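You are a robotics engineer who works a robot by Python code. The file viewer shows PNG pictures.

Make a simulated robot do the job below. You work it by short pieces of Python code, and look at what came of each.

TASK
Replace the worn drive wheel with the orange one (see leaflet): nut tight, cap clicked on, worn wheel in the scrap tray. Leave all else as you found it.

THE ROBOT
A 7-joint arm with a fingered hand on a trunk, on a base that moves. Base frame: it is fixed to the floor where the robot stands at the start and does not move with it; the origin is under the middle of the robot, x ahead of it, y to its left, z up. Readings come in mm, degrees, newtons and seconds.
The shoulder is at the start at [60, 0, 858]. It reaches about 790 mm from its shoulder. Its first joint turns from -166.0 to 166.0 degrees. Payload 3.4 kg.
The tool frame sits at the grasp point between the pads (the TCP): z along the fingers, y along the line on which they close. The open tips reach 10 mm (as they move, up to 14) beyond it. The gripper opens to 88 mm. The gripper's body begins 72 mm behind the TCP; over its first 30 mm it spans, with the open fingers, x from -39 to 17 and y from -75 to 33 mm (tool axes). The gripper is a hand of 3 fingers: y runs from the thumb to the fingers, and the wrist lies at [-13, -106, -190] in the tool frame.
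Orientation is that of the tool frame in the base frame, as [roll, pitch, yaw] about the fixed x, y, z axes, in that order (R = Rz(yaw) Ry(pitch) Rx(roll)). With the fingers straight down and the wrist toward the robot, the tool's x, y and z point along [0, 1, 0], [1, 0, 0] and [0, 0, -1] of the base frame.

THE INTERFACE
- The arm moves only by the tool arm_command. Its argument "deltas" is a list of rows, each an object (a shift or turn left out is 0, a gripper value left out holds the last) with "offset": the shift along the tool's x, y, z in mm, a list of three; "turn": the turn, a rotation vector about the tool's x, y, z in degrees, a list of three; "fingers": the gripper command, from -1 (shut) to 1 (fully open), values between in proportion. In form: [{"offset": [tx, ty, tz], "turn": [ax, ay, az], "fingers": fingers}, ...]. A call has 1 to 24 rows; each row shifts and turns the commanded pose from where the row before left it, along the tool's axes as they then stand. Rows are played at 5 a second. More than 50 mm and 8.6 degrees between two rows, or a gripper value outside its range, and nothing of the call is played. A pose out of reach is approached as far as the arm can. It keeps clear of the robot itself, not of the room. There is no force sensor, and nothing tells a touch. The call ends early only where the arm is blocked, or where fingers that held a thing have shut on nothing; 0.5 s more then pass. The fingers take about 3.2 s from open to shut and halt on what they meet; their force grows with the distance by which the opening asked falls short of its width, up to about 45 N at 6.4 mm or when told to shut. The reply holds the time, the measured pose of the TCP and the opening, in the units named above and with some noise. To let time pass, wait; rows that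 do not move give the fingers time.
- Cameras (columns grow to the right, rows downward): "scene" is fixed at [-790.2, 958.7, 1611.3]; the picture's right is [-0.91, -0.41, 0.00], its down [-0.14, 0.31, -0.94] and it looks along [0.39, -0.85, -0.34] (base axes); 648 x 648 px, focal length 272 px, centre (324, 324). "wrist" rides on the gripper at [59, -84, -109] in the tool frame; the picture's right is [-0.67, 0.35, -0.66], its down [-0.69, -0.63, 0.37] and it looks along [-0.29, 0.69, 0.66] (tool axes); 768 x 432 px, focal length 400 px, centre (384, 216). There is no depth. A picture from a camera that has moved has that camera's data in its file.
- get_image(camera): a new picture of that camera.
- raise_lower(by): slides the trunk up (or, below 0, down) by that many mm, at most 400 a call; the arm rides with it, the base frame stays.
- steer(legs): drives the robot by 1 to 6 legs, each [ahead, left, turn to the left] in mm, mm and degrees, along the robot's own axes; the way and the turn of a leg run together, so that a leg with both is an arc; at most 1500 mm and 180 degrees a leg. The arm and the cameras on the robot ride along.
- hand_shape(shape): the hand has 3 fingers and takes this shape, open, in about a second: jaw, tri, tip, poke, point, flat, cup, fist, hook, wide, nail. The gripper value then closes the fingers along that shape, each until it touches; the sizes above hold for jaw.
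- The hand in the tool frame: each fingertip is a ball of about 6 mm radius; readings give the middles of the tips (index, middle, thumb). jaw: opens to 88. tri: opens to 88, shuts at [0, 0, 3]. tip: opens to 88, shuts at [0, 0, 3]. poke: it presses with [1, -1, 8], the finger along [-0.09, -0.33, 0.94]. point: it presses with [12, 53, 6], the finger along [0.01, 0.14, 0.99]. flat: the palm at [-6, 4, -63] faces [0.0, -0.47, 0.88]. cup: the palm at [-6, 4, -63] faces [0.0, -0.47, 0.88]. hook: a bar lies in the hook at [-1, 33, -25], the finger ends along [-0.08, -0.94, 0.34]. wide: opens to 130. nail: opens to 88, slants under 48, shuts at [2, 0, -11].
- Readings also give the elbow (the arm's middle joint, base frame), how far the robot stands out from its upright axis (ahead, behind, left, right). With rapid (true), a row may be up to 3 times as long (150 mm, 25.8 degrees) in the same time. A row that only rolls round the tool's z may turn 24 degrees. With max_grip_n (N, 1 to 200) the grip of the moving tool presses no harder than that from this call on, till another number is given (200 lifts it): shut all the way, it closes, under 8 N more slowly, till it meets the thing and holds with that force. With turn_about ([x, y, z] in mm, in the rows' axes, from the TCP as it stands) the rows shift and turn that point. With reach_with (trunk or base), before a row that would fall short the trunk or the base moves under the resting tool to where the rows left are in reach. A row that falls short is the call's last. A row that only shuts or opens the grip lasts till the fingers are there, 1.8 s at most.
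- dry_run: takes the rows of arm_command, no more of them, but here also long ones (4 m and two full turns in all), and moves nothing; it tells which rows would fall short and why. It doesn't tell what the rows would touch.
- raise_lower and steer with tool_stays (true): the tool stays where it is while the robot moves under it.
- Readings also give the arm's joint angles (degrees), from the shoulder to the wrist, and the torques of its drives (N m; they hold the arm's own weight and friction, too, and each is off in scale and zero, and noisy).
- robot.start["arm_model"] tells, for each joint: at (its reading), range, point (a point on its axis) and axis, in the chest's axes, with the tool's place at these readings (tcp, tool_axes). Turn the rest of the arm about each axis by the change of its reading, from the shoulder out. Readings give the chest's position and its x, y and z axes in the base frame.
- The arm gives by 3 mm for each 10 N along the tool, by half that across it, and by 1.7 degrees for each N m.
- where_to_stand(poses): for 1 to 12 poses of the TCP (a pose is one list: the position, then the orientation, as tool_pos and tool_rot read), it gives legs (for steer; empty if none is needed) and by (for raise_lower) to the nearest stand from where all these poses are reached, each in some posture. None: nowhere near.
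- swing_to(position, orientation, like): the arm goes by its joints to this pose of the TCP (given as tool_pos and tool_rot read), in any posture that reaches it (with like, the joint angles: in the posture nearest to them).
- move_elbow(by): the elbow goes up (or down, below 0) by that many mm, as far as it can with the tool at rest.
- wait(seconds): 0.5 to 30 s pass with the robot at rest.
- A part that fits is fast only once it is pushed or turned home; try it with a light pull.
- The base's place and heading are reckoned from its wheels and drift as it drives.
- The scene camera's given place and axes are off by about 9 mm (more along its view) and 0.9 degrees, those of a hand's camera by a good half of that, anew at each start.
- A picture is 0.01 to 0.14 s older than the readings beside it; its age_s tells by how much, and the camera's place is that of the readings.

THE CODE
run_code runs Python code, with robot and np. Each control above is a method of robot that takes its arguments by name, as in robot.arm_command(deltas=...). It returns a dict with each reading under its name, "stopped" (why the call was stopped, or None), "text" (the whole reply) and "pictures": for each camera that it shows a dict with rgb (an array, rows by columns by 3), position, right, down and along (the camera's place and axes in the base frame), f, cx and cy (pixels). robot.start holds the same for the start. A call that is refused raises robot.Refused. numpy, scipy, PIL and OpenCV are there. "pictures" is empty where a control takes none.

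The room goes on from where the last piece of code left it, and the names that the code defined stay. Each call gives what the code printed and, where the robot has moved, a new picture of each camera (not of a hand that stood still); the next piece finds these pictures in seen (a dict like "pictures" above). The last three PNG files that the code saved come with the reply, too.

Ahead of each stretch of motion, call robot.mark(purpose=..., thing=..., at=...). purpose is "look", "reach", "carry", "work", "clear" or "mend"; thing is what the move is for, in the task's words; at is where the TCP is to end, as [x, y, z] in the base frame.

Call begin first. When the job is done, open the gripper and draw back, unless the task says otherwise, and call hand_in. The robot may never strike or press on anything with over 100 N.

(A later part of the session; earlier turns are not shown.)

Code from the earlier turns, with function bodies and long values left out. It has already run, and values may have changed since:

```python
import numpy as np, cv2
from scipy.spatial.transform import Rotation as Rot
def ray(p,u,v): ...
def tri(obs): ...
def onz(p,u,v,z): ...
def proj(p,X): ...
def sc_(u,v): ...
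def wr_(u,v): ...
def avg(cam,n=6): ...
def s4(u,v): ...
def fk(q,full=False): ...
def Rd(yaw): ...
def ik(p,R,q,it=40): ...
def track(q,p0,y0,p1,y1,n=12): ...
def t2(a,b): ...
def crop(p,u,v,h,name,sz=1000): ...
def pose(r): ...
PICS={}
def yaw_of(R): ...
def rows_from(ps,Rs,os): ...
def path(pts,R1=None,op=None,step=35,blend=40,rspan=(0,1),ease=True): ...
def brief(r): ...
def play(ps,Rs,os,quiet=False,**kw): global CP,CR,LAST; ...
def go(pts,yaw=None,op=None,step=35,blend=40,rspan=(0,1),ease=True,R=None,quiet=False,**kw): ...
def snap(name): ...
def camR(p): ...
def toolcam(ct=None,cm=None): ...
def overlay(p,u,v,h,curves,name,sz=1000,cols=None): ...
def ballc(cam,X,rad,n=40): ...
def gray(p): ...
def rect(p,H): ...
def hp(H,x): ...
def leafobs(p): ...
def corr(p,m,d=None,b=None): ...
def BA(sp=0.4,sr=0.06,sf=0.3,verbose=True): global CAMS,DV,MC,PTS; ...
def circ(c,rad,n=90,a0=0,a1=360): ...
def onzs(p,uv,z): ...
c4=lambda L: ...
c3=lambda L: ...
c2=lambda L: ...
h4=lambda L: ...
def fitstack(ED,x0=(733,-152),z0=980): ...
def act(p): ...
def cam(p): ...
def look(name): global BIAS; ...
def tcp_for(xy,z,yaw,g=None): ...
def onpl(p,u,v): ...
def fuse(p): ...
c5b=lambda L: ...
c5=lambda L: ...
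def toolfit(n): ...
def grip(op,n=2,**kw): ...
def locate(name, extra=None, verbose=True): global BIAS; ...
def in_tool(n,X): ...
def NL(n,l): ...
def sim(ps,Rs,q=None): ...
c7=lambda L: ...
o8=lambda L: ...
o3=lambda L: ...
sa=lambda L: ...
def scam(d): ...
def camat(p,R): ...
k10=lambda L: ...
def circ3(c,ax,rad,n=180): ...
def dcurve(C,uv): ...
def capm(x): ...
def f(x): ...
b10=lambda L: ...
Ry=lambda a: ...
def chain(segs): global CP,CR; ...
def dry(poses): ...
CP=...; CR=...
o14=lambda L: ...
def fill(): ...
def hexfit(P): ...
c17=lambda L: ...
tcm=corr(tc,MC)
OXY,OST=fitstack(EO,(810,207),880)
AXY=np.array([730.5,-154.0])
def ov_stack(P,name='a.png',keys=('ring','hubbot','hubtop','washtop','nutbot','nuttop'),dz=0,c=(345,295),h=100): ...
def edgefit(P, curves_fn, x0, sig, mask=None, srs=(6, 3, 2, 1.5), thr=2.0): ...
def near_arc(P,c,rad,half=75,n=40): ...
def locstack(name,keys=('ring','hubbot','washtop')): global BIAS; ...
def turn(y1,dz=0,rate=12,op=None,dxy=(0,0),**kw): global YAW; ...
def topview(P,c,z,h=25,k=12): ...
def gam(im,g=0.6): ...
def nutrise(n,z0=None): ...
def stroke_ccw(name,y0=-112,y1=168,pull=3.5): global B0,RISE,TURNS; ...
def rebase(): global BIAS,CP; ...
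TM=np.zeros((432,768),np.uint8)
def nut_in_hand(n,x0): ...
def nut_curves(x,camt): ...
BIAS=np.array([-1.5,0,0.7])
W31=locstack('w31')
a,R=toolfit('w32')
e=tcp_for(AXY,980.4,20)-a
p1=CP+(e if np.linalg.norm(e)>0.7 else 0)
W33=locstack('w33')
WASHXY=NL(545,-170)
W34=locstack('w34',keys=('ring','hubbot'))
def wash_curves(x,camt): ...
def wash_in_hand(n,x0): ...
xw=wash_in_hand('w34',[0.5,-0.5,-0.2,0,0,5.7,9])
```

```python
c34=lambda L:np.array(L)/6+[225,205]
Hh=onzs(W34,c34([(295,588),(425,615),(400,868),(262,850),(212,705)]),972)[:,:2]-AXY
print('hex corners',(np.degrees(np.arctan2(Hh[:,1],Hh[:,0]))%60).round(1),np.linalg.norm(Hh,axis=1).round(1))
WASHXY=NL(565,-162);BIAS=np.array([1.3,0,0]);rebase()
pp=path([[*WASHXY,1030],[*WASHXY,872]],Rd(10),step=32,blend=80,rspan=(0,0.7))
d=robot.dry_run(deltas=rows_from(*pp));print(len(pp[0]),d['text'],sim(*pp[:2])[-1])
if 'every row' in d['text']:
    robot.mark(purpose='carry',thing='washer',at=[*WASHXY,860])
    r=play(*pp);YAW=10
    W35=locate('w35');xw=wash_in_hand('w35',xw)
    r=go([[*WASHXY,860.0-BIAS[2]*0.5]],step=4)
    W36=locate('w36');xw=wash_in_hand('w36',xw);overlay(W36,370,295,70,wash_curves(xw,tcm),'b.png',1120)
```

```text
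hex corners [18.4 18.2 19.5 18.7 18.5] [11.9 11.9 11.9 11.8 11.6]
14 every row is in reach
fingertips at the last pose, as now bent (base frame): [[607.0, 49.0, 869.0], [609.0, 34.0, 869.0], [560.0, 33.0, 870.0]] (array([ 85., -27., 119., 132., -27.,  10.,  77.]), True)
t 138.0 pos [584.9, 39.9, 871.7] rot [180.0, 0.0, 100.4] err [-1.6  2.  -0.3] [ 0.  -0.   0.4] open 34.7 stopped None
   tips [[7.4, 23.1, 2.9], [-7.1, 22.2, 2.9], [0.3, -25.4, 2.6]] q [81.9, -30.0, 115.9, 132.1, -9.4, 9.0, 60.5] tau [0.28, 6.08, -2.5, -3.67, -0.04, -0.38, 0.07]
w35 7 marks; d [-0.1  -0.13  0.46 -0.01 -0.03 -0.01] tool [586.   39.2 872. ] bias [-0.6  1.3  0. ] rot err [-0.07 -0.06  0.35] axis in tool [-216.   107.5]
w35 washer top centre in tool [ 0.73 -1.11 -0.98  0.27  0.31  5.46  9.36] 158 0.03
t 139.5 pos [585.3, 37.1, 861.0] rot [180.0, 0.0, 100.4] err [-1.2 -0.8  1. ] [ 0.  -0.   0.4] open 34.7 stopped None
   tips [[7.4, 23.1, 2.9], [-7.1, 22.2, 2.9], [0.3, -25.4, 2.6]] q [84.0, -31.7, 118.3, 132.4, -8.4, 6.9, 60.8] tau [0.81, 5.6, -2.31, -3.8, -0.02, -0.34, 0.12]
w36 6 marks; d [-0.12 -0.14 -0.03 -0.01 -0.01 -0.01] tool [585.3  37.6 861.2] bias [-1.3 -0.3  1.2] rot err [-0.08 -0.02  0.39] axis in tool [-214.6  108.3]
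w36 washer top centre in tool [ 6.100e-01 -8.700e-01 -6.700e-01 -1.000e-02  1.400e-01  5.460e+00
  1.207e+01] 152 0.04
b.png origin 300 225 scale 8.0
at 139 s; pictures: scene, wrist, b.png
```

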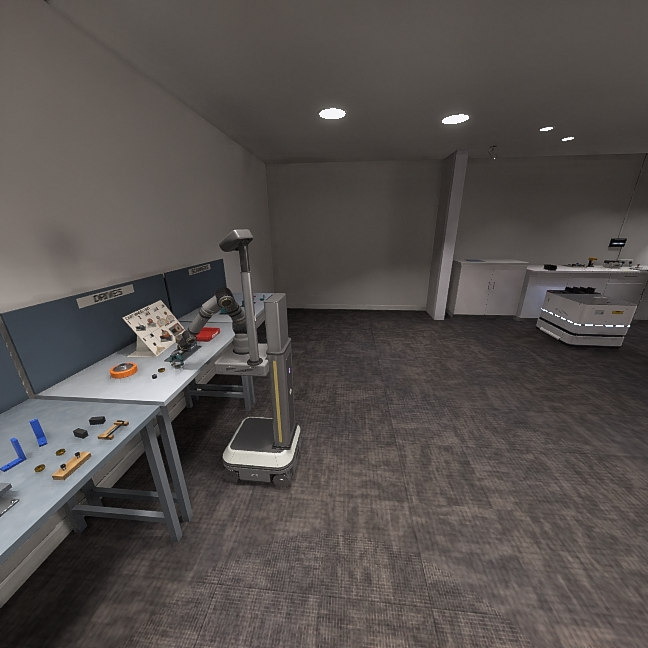

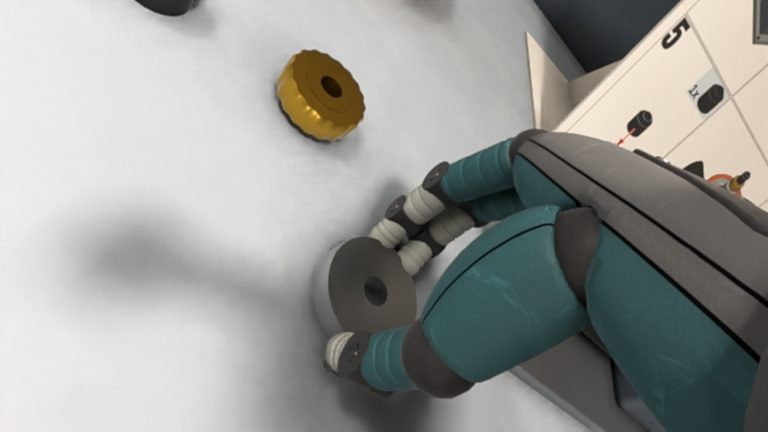

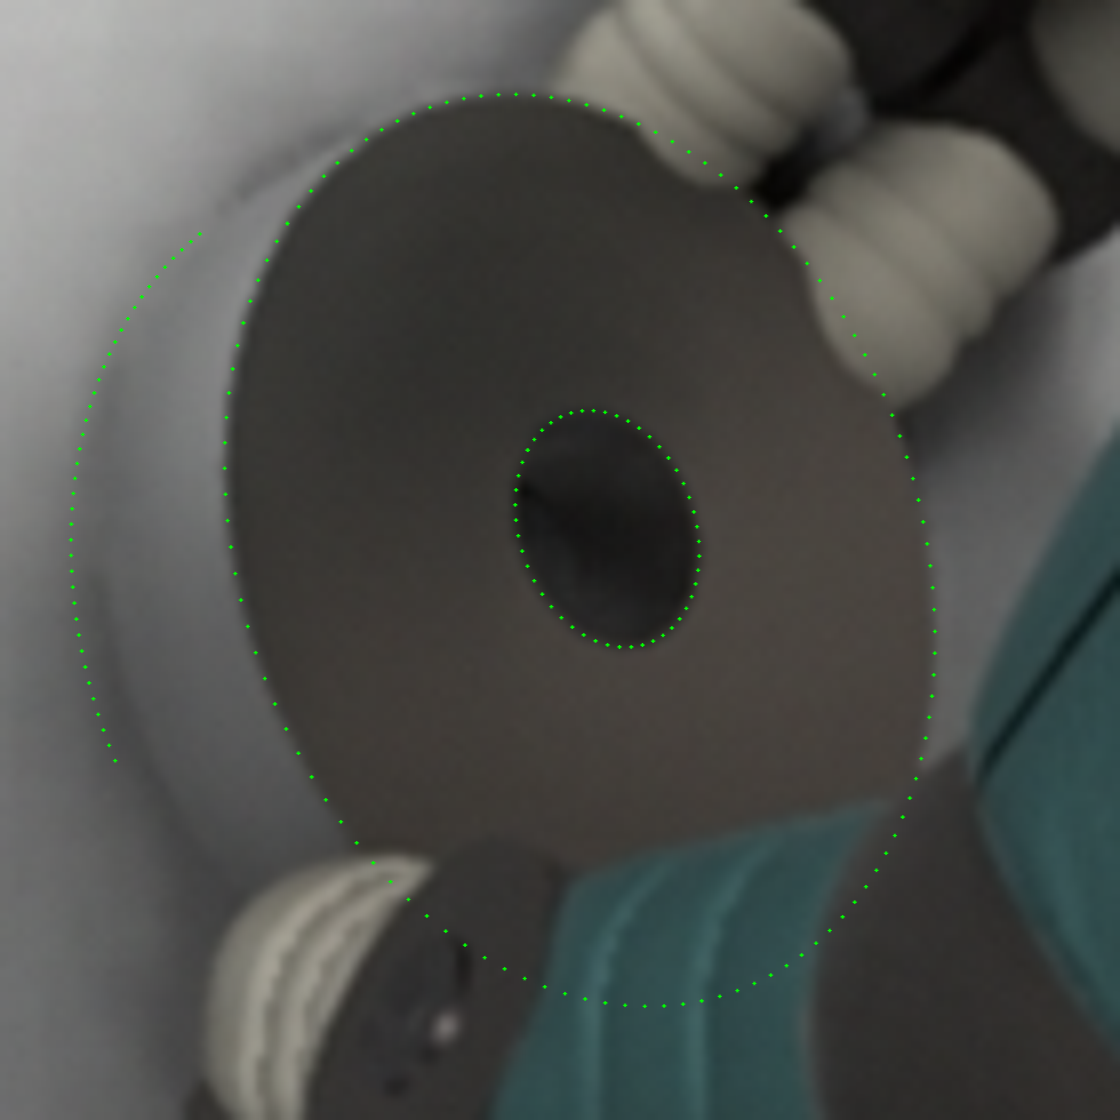

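```python
robot.mark(purpose='clear',thing='washer',at=[*WASHXY,920])
r=grip(58,1)
xw[6]=9.35
W37=locate('w37');xw2=wash_in_hand('w37',xw);overlay(W37,370,295,70,wash_curves(xw2,tcm),'b.png',1120)
a,R=toolfit('w37');WASHW=a+R@xw2[:3];print(WASHW)
robot.mark(purpose='reach',thing='worn wheel',at=[*AXY,966])
pp=path([[*CP[:2],1010],[*AXY,1050],[*AXY,990]],Rd(20),op=58,step=32,blend=70,rspan=(0.2,0.9))
print(np.array(pp[0]).round()[-8:],sim(*pp[:2])[-1])
r=play(*pp);YAW=20
W38=locstack('w38',keys=('ring','hubbot'));ov_stack(W38,keys=('ring','hubbot','hubtop'))
```

```text
t 140.8 pos [585.4, 37.0, 861.4] rot [180.0, 0.0, 100.4] err [-1.1 -0.9  1.4] [ 0.  -0.   0.4] open 58.8 stopped None
   tips [[7.2, 35.0, 4.0], [-8.3, 34.7, 2.3], [-1.6, -35.7, 3.3]] q [83.9, -31.6, 118.2, 132.4, -8.5, 7.0, 60.8] tau [0.46, 5.81, -2.4, -3.59, -0.06, -0.26, 0.09]
w37 6 marks; d [-0.22 -0.15 -0.14 -0.01 -0.   -0.01] tool [585.3  37.5 861.4] bias [-1.3 -0.4  1.4] rot err [-0.08 -0.02  0.38] axis in tool [-214.5  108.4]
w37 washer top centre in tool [ 1.22 -1.18  1.53 -0.09  0.13  5.49  9.19] 168 0.03
b.png origin 300 225 scale 8.0
[583.89265859  38.43346767 859.91455042]
[[ 652.  -49. 1028.]
 [ 669.  -73. 1033.]
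 [ 687.  -96. 1038.]
 [ 704. -119. 1043.]
 [ 722. -143. 1045.]
 [ 730. -154. 1021.]
 [ 730. -154. 1000.]
 [ 730. -154.  990.]] (array([ 23.,   1.,  11., 121.,  20.,  23., -30.]), True)
t 144.5 pos [728.7, -154.8, 990.2] rot [179.9, -0.2, 109.9] err [-1.8 -0.8  0.2] [ 0.2 -0.  -0.1] open 59.4 stopped None
   tips [[7.2, 35.0, 4.0], [-8.3, 34.7, 2.3], [0.3, -36.5, 2.5]] q [22.9, 0.5, 11.1, 121.8, 20.9, 22.7, -30.1] tau [0.19, -6.84, 0.4, -5.31, 0.13, -0.42, 0.07]
w38 87 0.2 d [ 0.82 -0.35 -0.7  -0.08 -0.01  0.03] tool [ 729.7 -155.2  990.6] yaw 20.0 bias [-0.8 -1.2  0.6] axis in tool [0.9 1.2]
a.png origin 245 195 scale 6.0
at 144 s; pictures: scene, wrist, b.png, a.png
```

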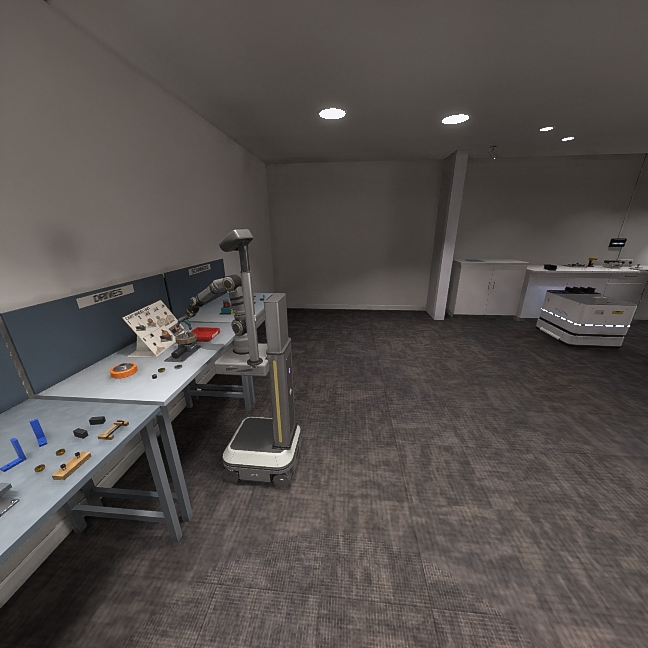

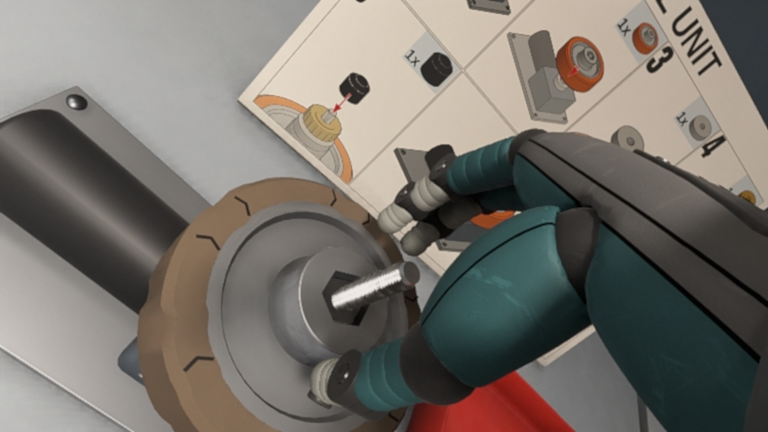

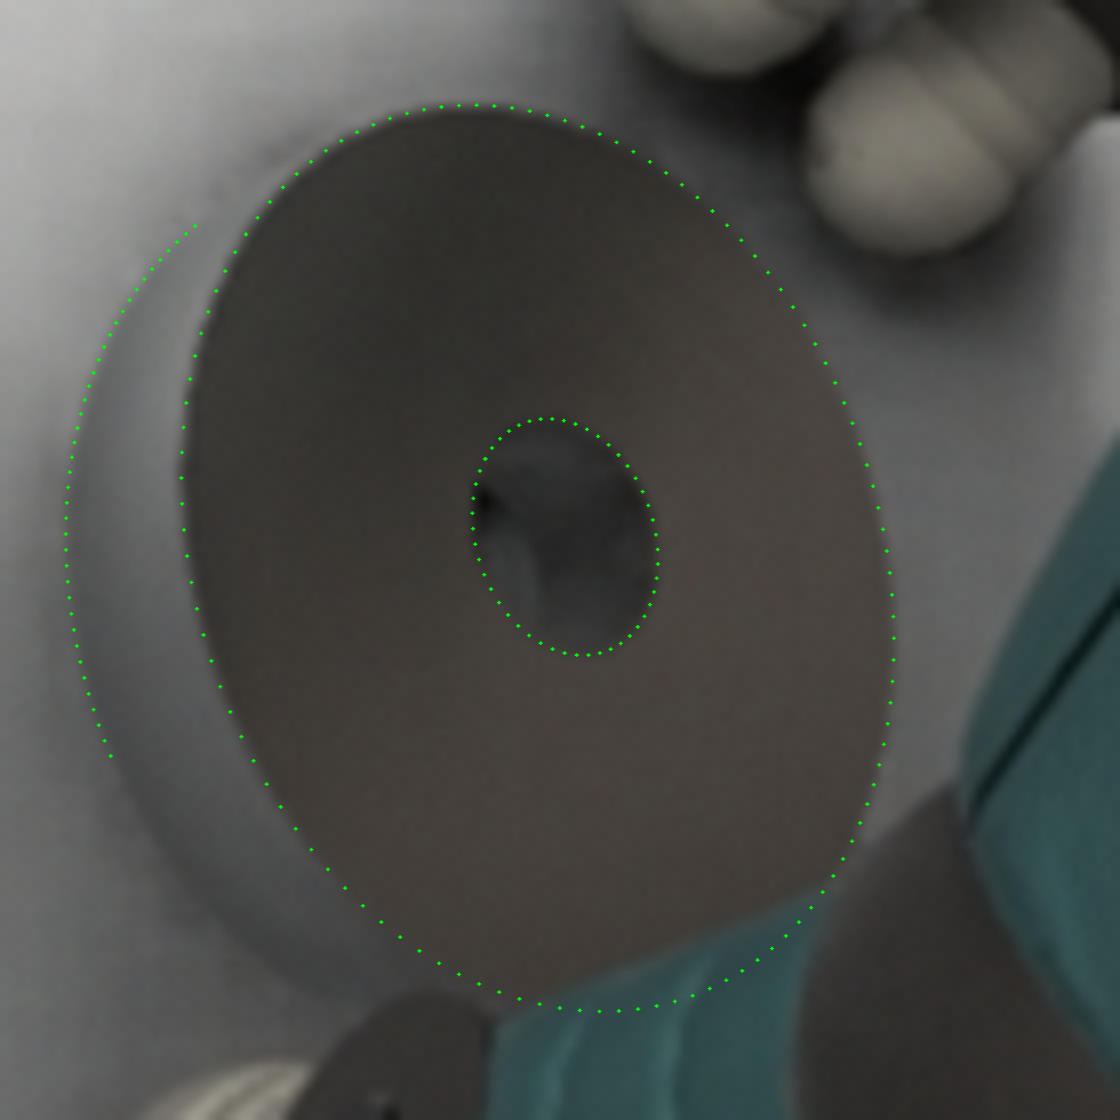

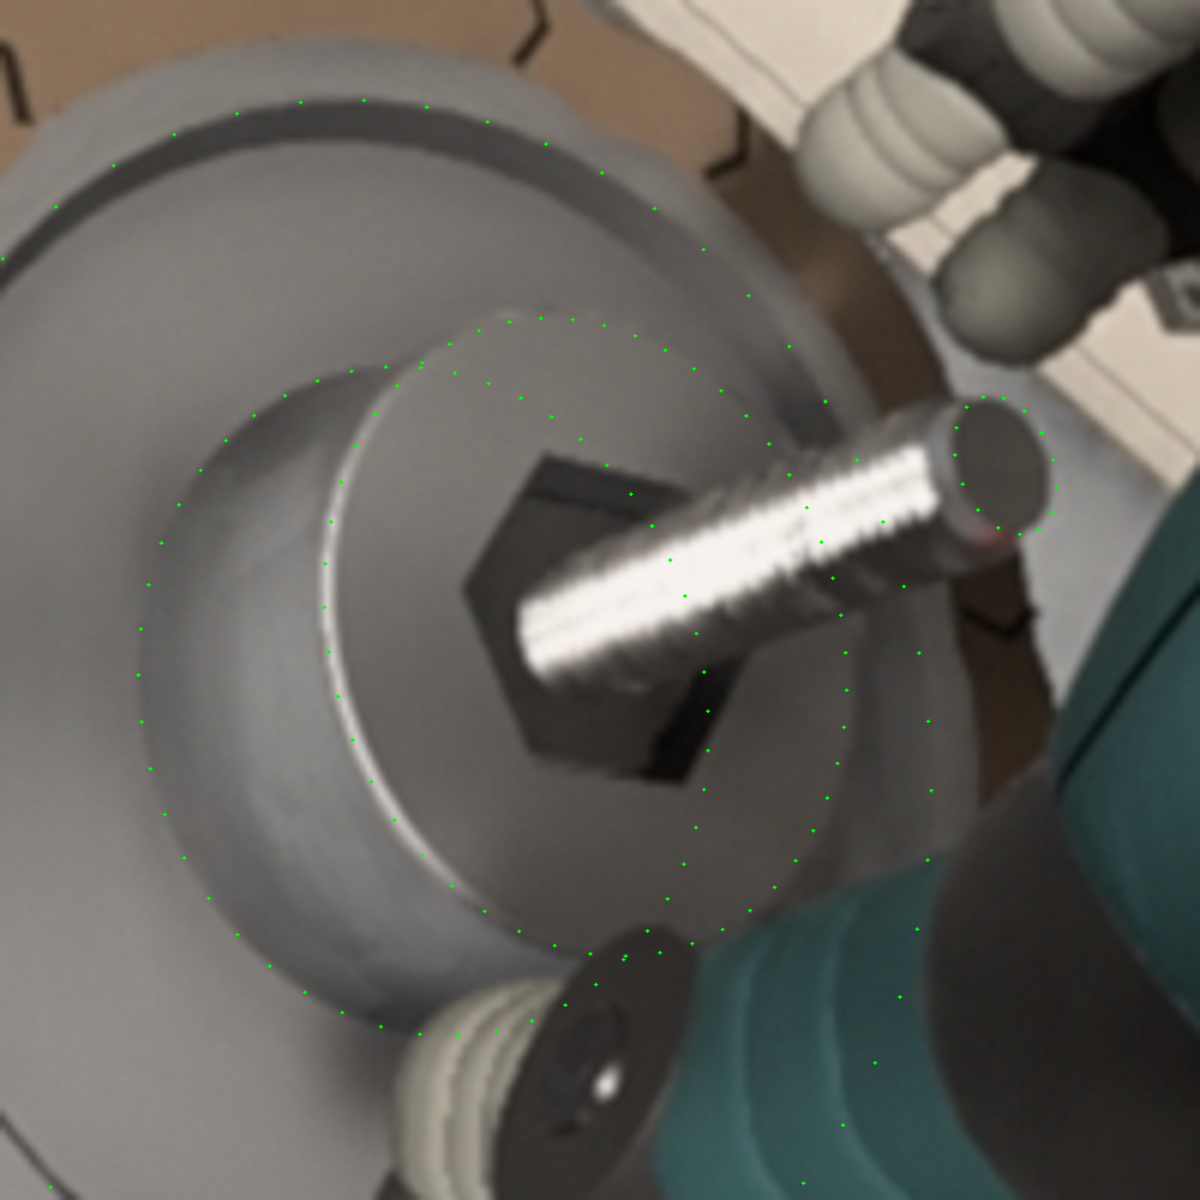

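```python
c38=lambda L:np.array(L)/6+[245,195]
Hh=onzs(W38,c38([(545,452),(462,590),(527,758),(686,786)]),972)[:,:2]-AXY
print('hex corners',(np.degrees(np.arctan2(Hh[:,1],Hh[:,0]))%60).round(1),np.linalg.norm(Hh,axis=1).round(1))
GX=np.array([0,-0.5,0])
r=go([tcp_for(AXY,964.5,20)-BIAS],step=8)
W39=locstack('w39',keys=('ring','hubbot'))
a,R=toolfit('w39');e=tcp_for(AXY,964.5,20)-a
p1=CP+(e if np.linalg.norm(e)>0.7 else 0)
r=play([p1]*4,[CR]*4,[58,0,0,0],max_grip_n=24)
W40=locstack('w40',keys=('ring','hubbot'));ov_stack(W40,keys=('ring','hubbot','hubtop'),c=(360,290),h=120)
```

```text
hex corners [17.9 19.8 17.4 21.9] [12.  11.7 11.8 12. ]
t 145.9 pos [731.8, -151.7, 965.5] rot [179.7, -0.1, 110.1] err [0.  0.9 1.6] [ 0.2 -0.2  0.1] open 59.2 stopped None
   tips [[7.2, 35.0, 4.0], [-6.7, 35.1, 2.7], [0.3, -36.5, 2.5]] q [22.8, 3.8, 11.5, 123.3, 23.7, 17.9, -33.4] tau [1.21, -5.6, 0.2, -4.33, 0.01, -0.18, 0.06]
w39 73 0.24 d [-0.65 -0.72 -0.43 -0.08  0.02  0.05] tool [ 731.6 -153.1  965.4] yaw 20.1 bias [-0.2 -0.5  1.4] axis in tool [-0.5 -1.3]
t 148.4 pos [731.9, -151.6, 965.5] rot [179.6, -0.2, 109.9] err [0.7 1.7 2.4] [ 0.3 -0.3 -0.1] open 32.2 stopped None
   tips [[8.5, 22.2, 2.9], [-7.4, 22.2, 2.7], [-0.7, -26.9, 2.1]] q [22.8, 3.8, 11.6, 123.5, 24.1, 17.8, -33.6] tau [0.92, -5.42, -0.08, -2.38, -0.2, 0.25, -0.07]
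w40 73 0.22 d [-0.57 -0.62 -0.62 -0.1  -0.01  0.06] tool [ 731.8 -152.9  965.2] yaw 20.0 bias [0.7 0.4 2.1] axis in tool [-0.6 -1.6]
a.png origin 240 170 scale 5.0
at 148 s; pictures: scene, wrist, a.png
```

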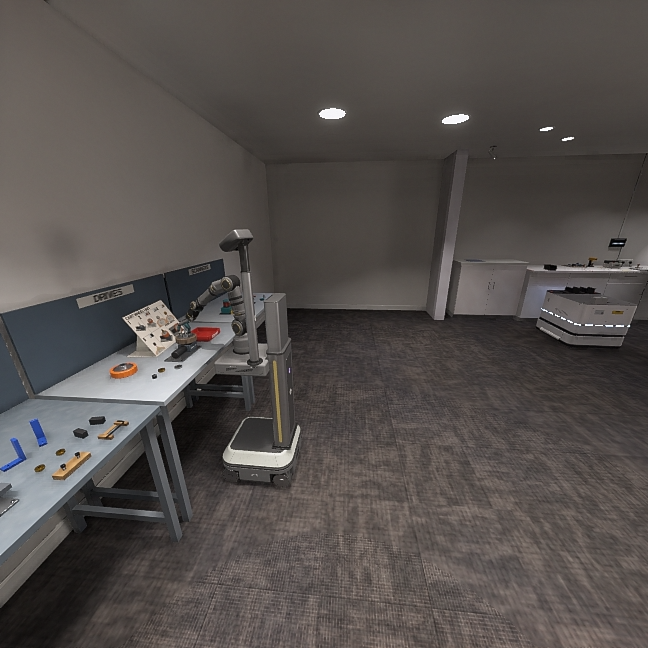

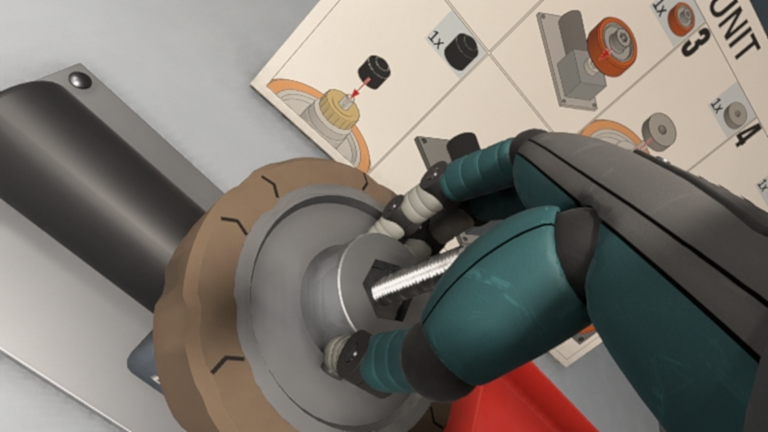

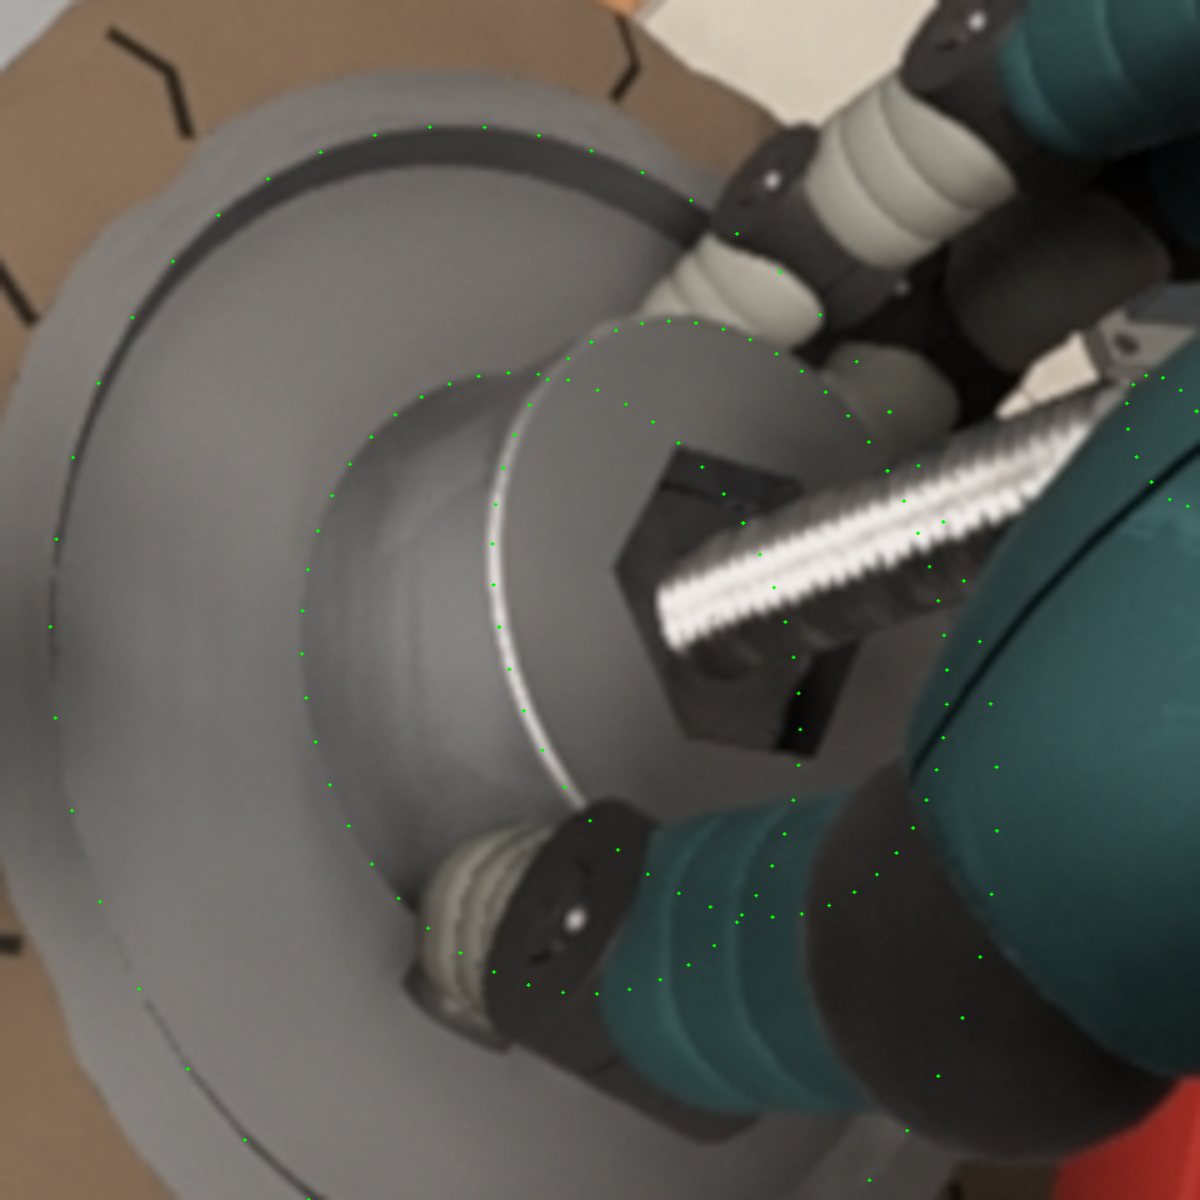

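```python
robot.mark(purpose='work',thing='worn wheel',at=[*AXY,1075])
TM2=np.zeros((432,768),np.uint8);cv2.fillPoly(TM2,[np.int32([[318,350],[335,328],[365,324],[410,322],[420,285],[440,250],[400,240],[362,232],[385,190],[440,150],[768,100],[768,432],[380,432],[372,402],[318,380]])],255)
def wheel_curves(x,camt):
    ax=Rot.from_rotvec(np.radians([x[3],x[4],0])).as_matrix();c=np.array(x[:3])
    az=np.degrees(np.arctan2(camt['position'][1]-c[1],camt['position'][0]-c[0]))
    Cs=[circ([0,0,16],43.9,120,az-40,az+160),circ([0,0,19.9],23.9,40,az-30,az+75),circ([0,0,0.3],21.7,50,az+90,az+270)]
    return [proj(camt,C@ax.T+c) for C in Cs]
def wheel_in_hand(n,x0):
    x,k,e=edgefit(PICS[n],lambda x:wheel_curves(x,tcm),x0,np.array([2,2,2,3,3.]),TM2,srs=(3,2,1.5),thr=1.5);print(n,'hub top centre in tool',x.round(2),k,e);return x
np.set_printoptions(suppress=True)
xh=wheel_in_hand('w40',[-0.6,-1.6,-6.8,0,0])
r=go([CP+[0.4,0.4,28]],step=6)
W41=locate('w41');xh=wheel_in_hand('w41',xh);overlay(W41,350,300,130,wheel_curves(xh,tcm),'a.png',1040)
```

```text
w40 hub top centre in tool [-0.57 -1.6  -6.84  0.25 -0.07] 145 0.23
t 150.2 pos [733.1, -153.6, 989.8] rot [179.9, 0.0, 110.0] err [ 1.5 -0.7 -1.3] [ 0.  -0.1  0. ] open 30.1 stopped None
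   tips [[7.2, 20.9, 4.8], [-7.4, 22.2, 2.7], [-0.7, -26.9, 2.1]] q [22.4, 1.3, 10.9, 121.2, 20.4, 22.5, -29.5] tau [0.88, -11.01, -0.09, -8.95, 0.29, -1.19, 0.09]
w41 23 marks; d [-0.09  0.34 -0.78 -0.02  0.03  0.04] tool [ 732.9 -153.3  989. ] bias [ 1.3 -0.4 -2.1] rot err [ 0.02 -0.07  0.02] axis in tool [ 0.2 -2.5]
w41 hub top centre in tool [-0.91 -2.11 -6.08  0.25  1.38] 145 0.23
a.png origin 220 170 scale 4.0
at 150 s; pictures: scene, wrist, a.png
```

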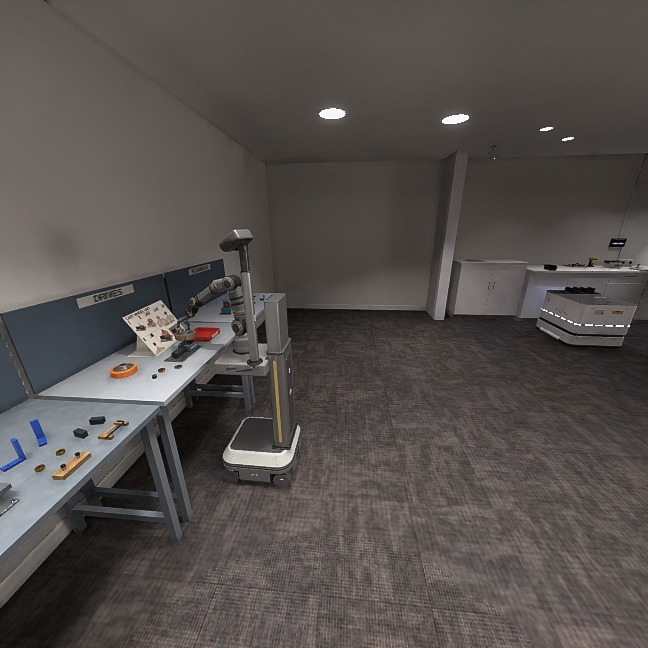

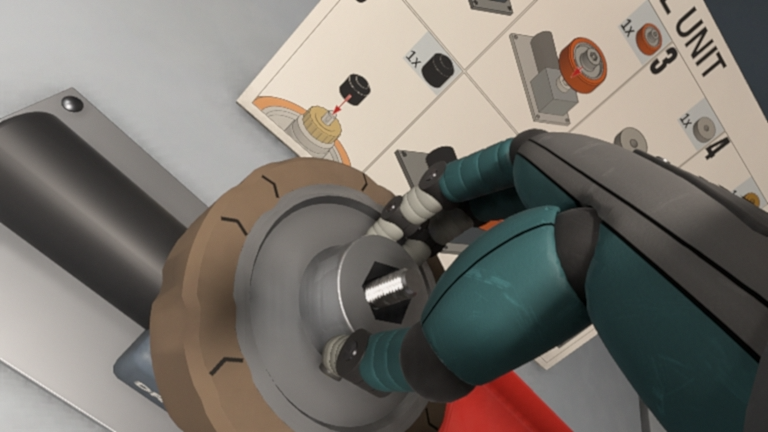

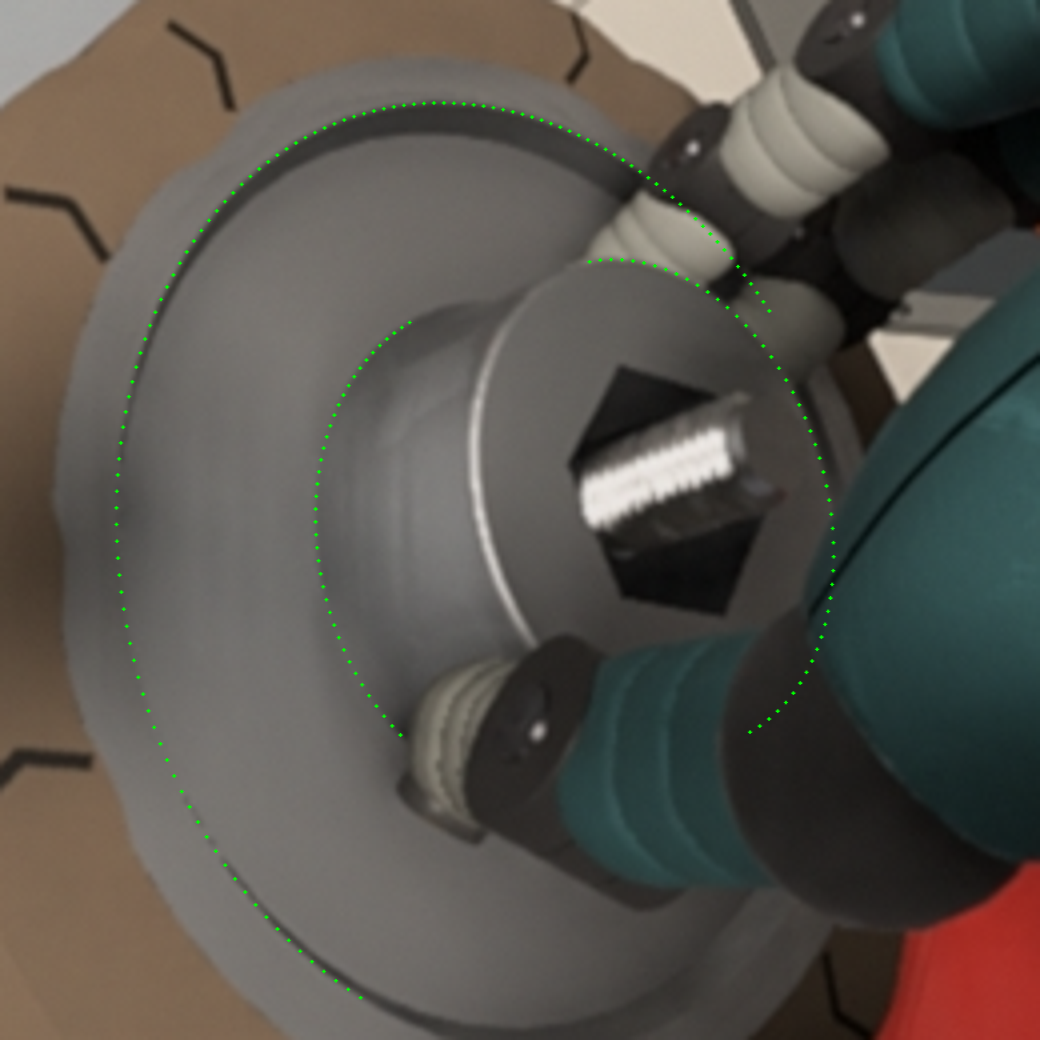

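```python
r=go([CP+[-0.5,0,88]],step=10)
W42=locate('w42');xh=wheel_in_hand('w42',xh);overlay(W42,350,300,130,wheel_curves(xh,tcm),'a.png',1040)
tn=tri([(CAMS['w2'],139,317),(CAMS['w17'],297,162),(CAMS['w18'],328,138),(CAMS['w1'],321,220)]);print(tn)
TC=np.array([onz(CAMS['w2'],*q,tn[0][2]) for q in [(231,219),(318,292),(255,398),(139,317)]]);print(TC,TC.mean(0))
```

```text
t 152.8 pos [730.8, -154.4, 1079.7] rot [179.9, 0.1, 110.0] err [-0.3 -1.5  0.6] [-0.1 -0.1  0. ] open 30.1 stopped None
   tips [[7.2, 20.9, 4.8], [-7.4, 22.2, 2.7], [-0.7, -26.9, 2.1]] q [22.6, -5.4, 10.2, 110.9, 14.7, 39.0, -22.1] tau [0.46, -8.9, 0.1, -9.18, 0.32, -0.93, 0.16]
w42 23 marks; d [-0.06 -0.71 -0.29  0.    0.03 -0.05] tool [ 730.7 -154.7 1079.4] bias [-0.4 -1.8  0.3] rot err [-0.02 -0.08 -0.  ] axis in tool [0.7 0. ]
w42 hub top centre in tool [-0.9  -2.04 -6.1  -0.    0.44] 145 0.24
a.png origin 220 170 scale 4.0
(array([ 717.8, -317.2,  889.1]), [1.8, 0.9, 0.4, 1.8])
[[ 890.1 -256.1  889.1]
 [ 953.5 -427.1  889.1]
 [ 778.5 -489.3  889.1]
 [ 716.5 -318.4  889.1]] [ 834.65  -372.725  889.1  ]
at 153 s; pictures: scene, wrist, a.png
```

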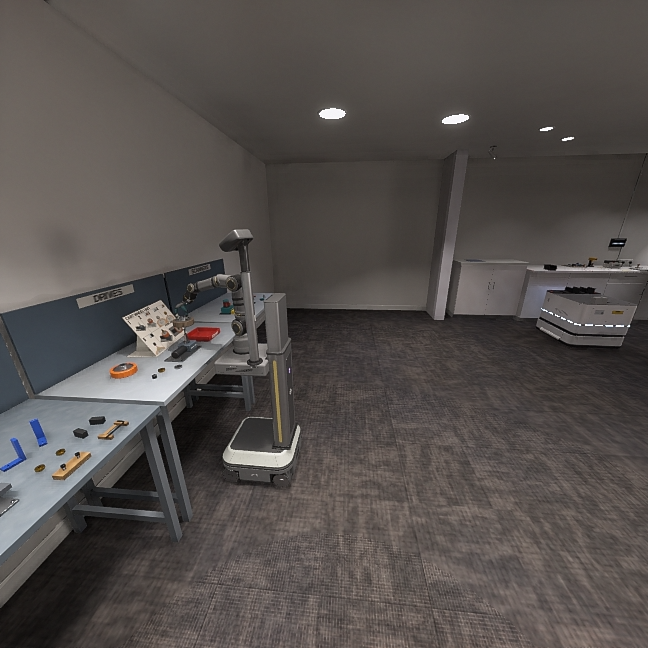

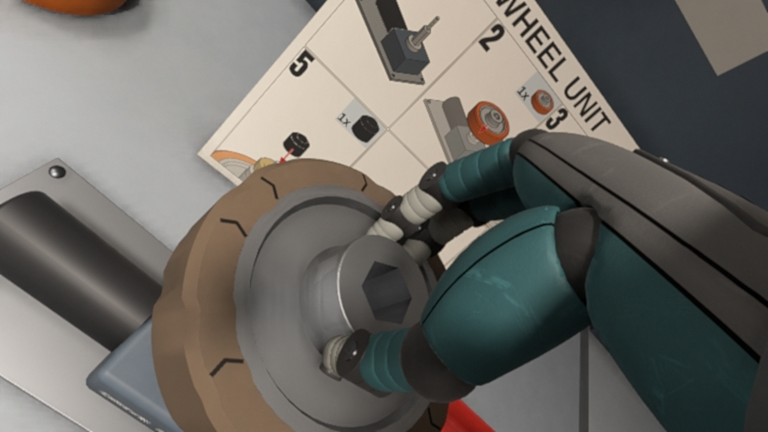

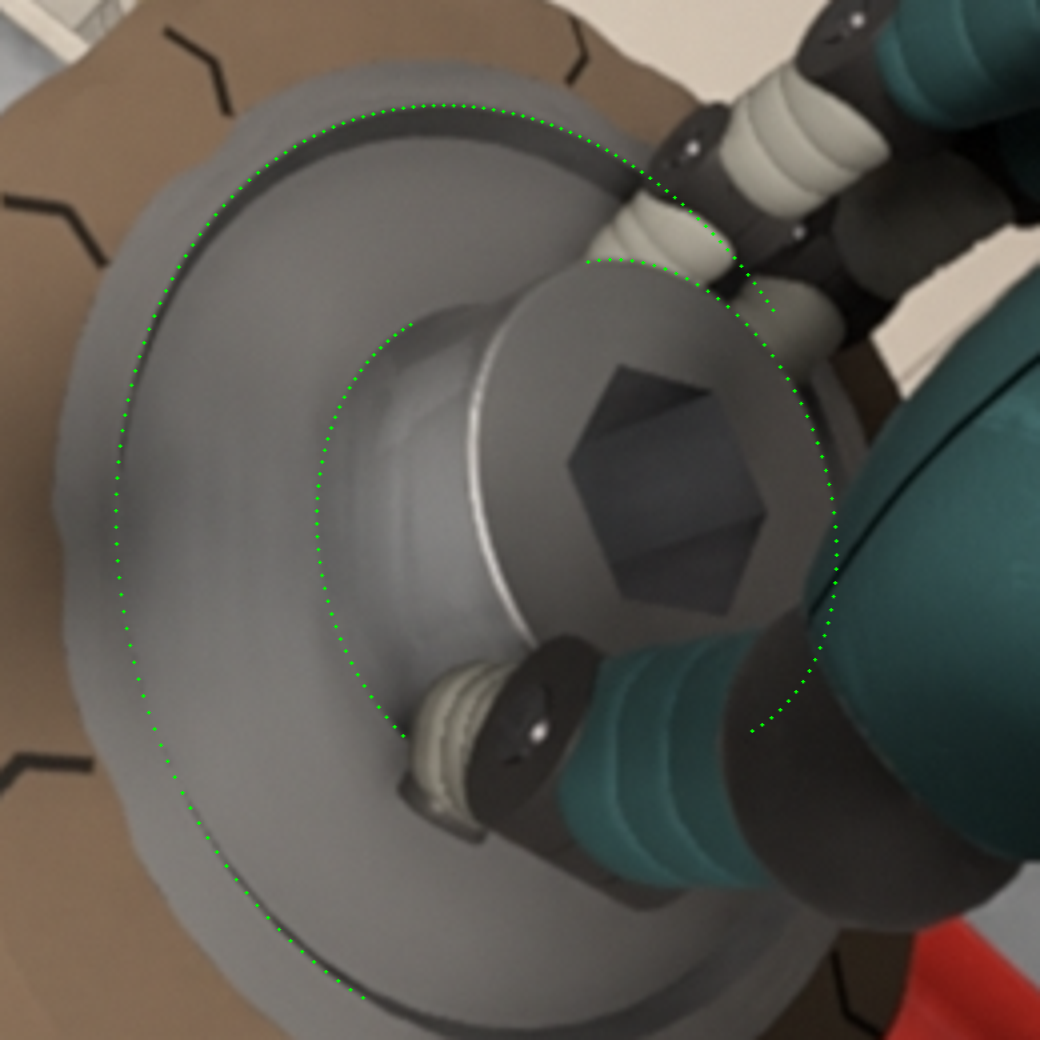

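```python
HW=onzs(tcm,np.array([(620,365),(711,391),(767,515),(727,617),(622,596),(567,464)])/4+[220,170],xh[2]);print('worn hex in tool',hexfit(HW))
TXY=TC.mean(0)[:2]
pt=tcp_for(TXY,912,20,[-0.9,-2,0])
pp=path([[*pt[:2],1075],pt],Rd(20),step=26,blend=90)
d=robot.dry_run(deltas=rows_from(*pp));print(len(pp[0]),d['text'],sim(*pp[:2])[-1])
if 'every row' in d['text']:
    robot.mark(purpose='carry',thing='worn wheel',at=[*pt[:2],899])
    r=play(*pp)
    W43=locate('w43');xh=wheel_in_hand('w43',xh)
```

```text
worn hex in tool (array([-1., -2.]), array([11.9, 11.7, 11.8, 12.1, 11.8, 11.7]), np.float64(30.3))
17 every row is in reach
fingertips at the last pose, as now bent (base frame): [[853.0, -357.0, 909.0], [859.0, -370.0, 910.0], [811.0, -381.0, 911.0]] (array([ 45.,  36.,   4.,  88.,  41.,  35., -73.]), True)
t 157.1 pos [836.6, -371.2, 910.9] rot [179.9, 0.0, 110.0] err [ 0.4 -0.  -1.1] [ 0.  -0.1  0. ] open 29.7 stopped None
   tips [[7.2, 20.9, 4.8], [-7.4, 22.2, 2.7], [-1.1, -27.3, 3.4]] q [44.8, 36.4, 4.4, 87.9, 41.3, 34.5, -73.6] tau [-0.1, -17.21, 1.26, -7.6, 0.76, -0.31, 0.18]
w43 4 marks; d [-0.54 -0.6  -0.06  0.01  0.01 -0.05] tool [ 836.3 -371.3  910.6] bias [ 0.1 -0.1 -1.4] rot err [ 0.06 -0.08 -0.04] axis in tool [240.4 -25.2]
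w43 hub top centre in tool [-0.83 -2.12 -5.94 -0.08  0.52] 144 0.24
at 157 s; pictures: scene, wrist
```

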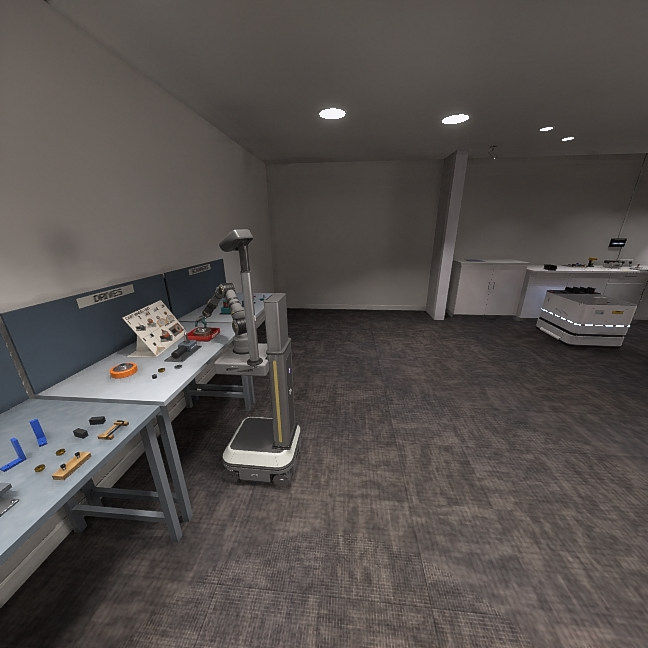

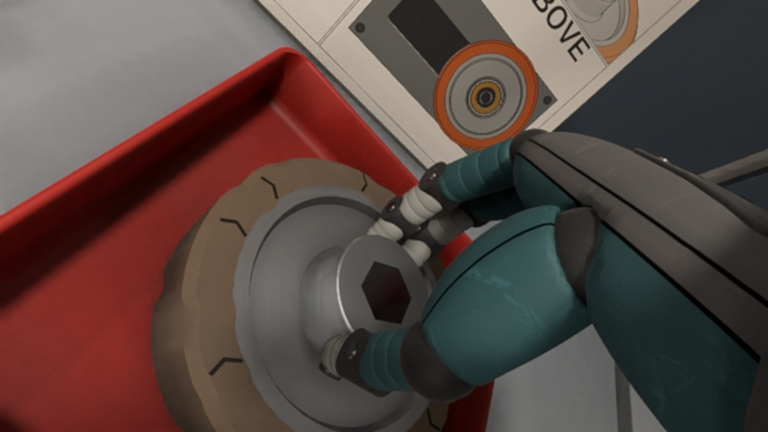

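```python
r=go([[*pt[:2],898]],step=4)
W44=locate('w44');xh=wheel_in_hand('w44',xh)
```

```text
t 158.6 pos [836.5, -370.2, 900.8] rot [179.8, 0.0, 110.0] err [0.3 1.  2.8] [ 0.1 -0.2  0. ] open 29.7 stopped None
   tips [[7.2, 20.9, 4.8], [-7.4, 22.2, 2.7], [0.0, -27.3, 1.4]] q [45.4, 37.4, 5.2, 88.5, 42.1, 33.0, -75.1] tau [0.58, -14.56, 0.91, -5.4, 0.33, 0.05, 0.06]
w44 3 marks; d [-0.55 -0.67 -0.54  0.01  0.03 -0.04] tool [ 836.2 -370.5  900.3] bias [-0.   0.7  2.3] rot err [ 0.1  -0.17 -0.03] axis in tool [239.6 -25.4]
w44 hub top centre in tool [-0.89 -1.96 -6.1  -0.2  -0.3 ] 148 0.23
at 159 s; pictures: scene, wrist
```

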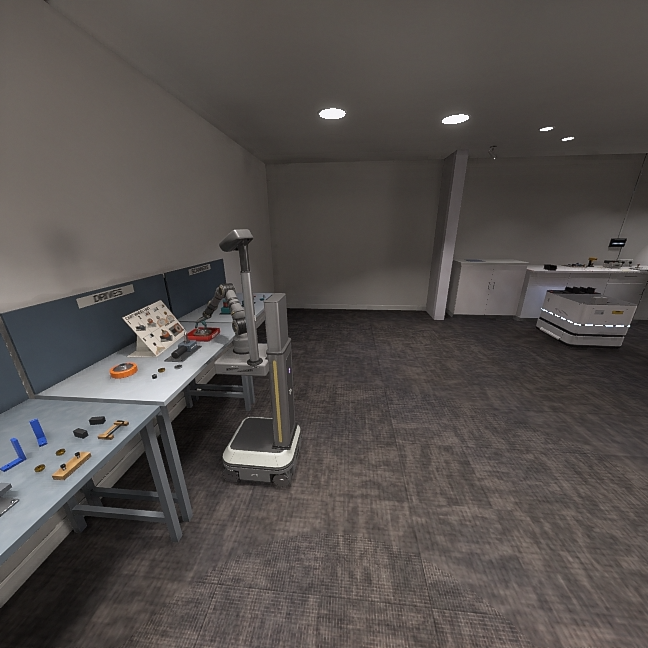

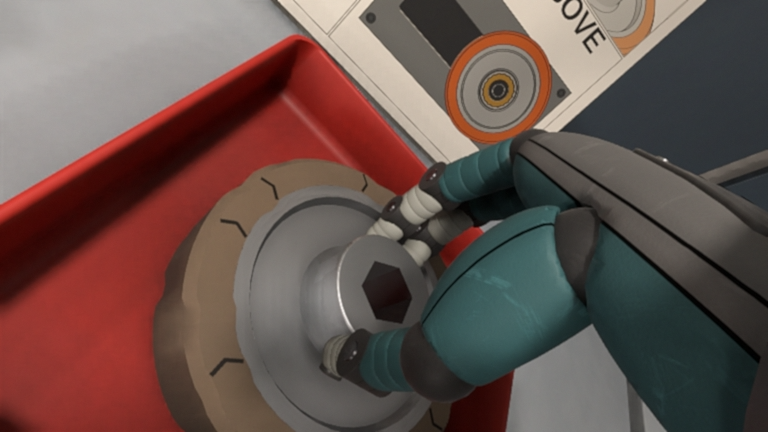

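```python
robot.mark(purpose='clear',thing='worn wheel',at=[*pt[:2],1000])
r=grip(60,1)
print(dry([(CP+[0,0,140],CR),([735,-160,1070],Rd(25)),([760,150,1000],Rd(50)),([*OXY,935],Rd(50)),([*OXY,896],Rd(50)),([*OXY,940],Rd(50))]))
robot.mark(purpose='reach',thing='orange wheel',at=[*OXY.round(),896])
r=go([CP+[0,0,150],[735,-170,1065]],yaw=25,op=60,step=35,blend=80,rspan=(0.3,1))
W45=locate('w45');crop(W45,235,325,105,'a.png',1260)
```

```text
t 160.4 pos [836.3, -370.3, 900.5] rot [179.9, 0.0, 110.1] err [0.1 0.9 2.5] [ 0.  -0.1  0.1] open 52.4 stopped None
   tips [[7.0, 31.0, 3.2], [-6.4, 37.6, 2.7], [0.1, -30.3, 3.1]] q [45.4, 37.6, 5.3, 88.4, 42.1, 33.0, -75.2] tau [0.13, -11.43, 0.75, -4.18, 0.18, -0.13, 0.11]
every row is in reach
fingertips at the last pose, as now bent (base frame): [[819.0, 234.0, 938.0], [833.0, 229.0, 938.0], [788.0, 185.0, 938.0]]
t 164.2 pos [735.1, -171.4, 1065.3] rot [179.9, 0.1, 114.9] err [ 0.1 -1.4  0.3] [-0.  -0.1 -0.1] open 59.4 stopped None
   tips [[7.1, 36.3, 4.3], [-7.5, 36.1, 2.7], [1.0, -36.8, 2.5]] q [24.4, -3.3, 7.7, 111.6, 22.7, 38.9, -36.5] tau [0.57, -6.24, -0.01, -6.11, 0.22, -0.38, 0.06]
w45 28 marks; d [-0.62  0.11 -0.54  0.02  0.06  0.01] tool [ 734.5 -172.1 1064.8] bias [-0.5 -2.1 -0.2] rot err [-0.05 -0.16 -0.11] axis in tool [18.2  4. ]
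a.png origin 130 220 scale 6.0
at 164 s; pictures: scene, wrist, a.png
```

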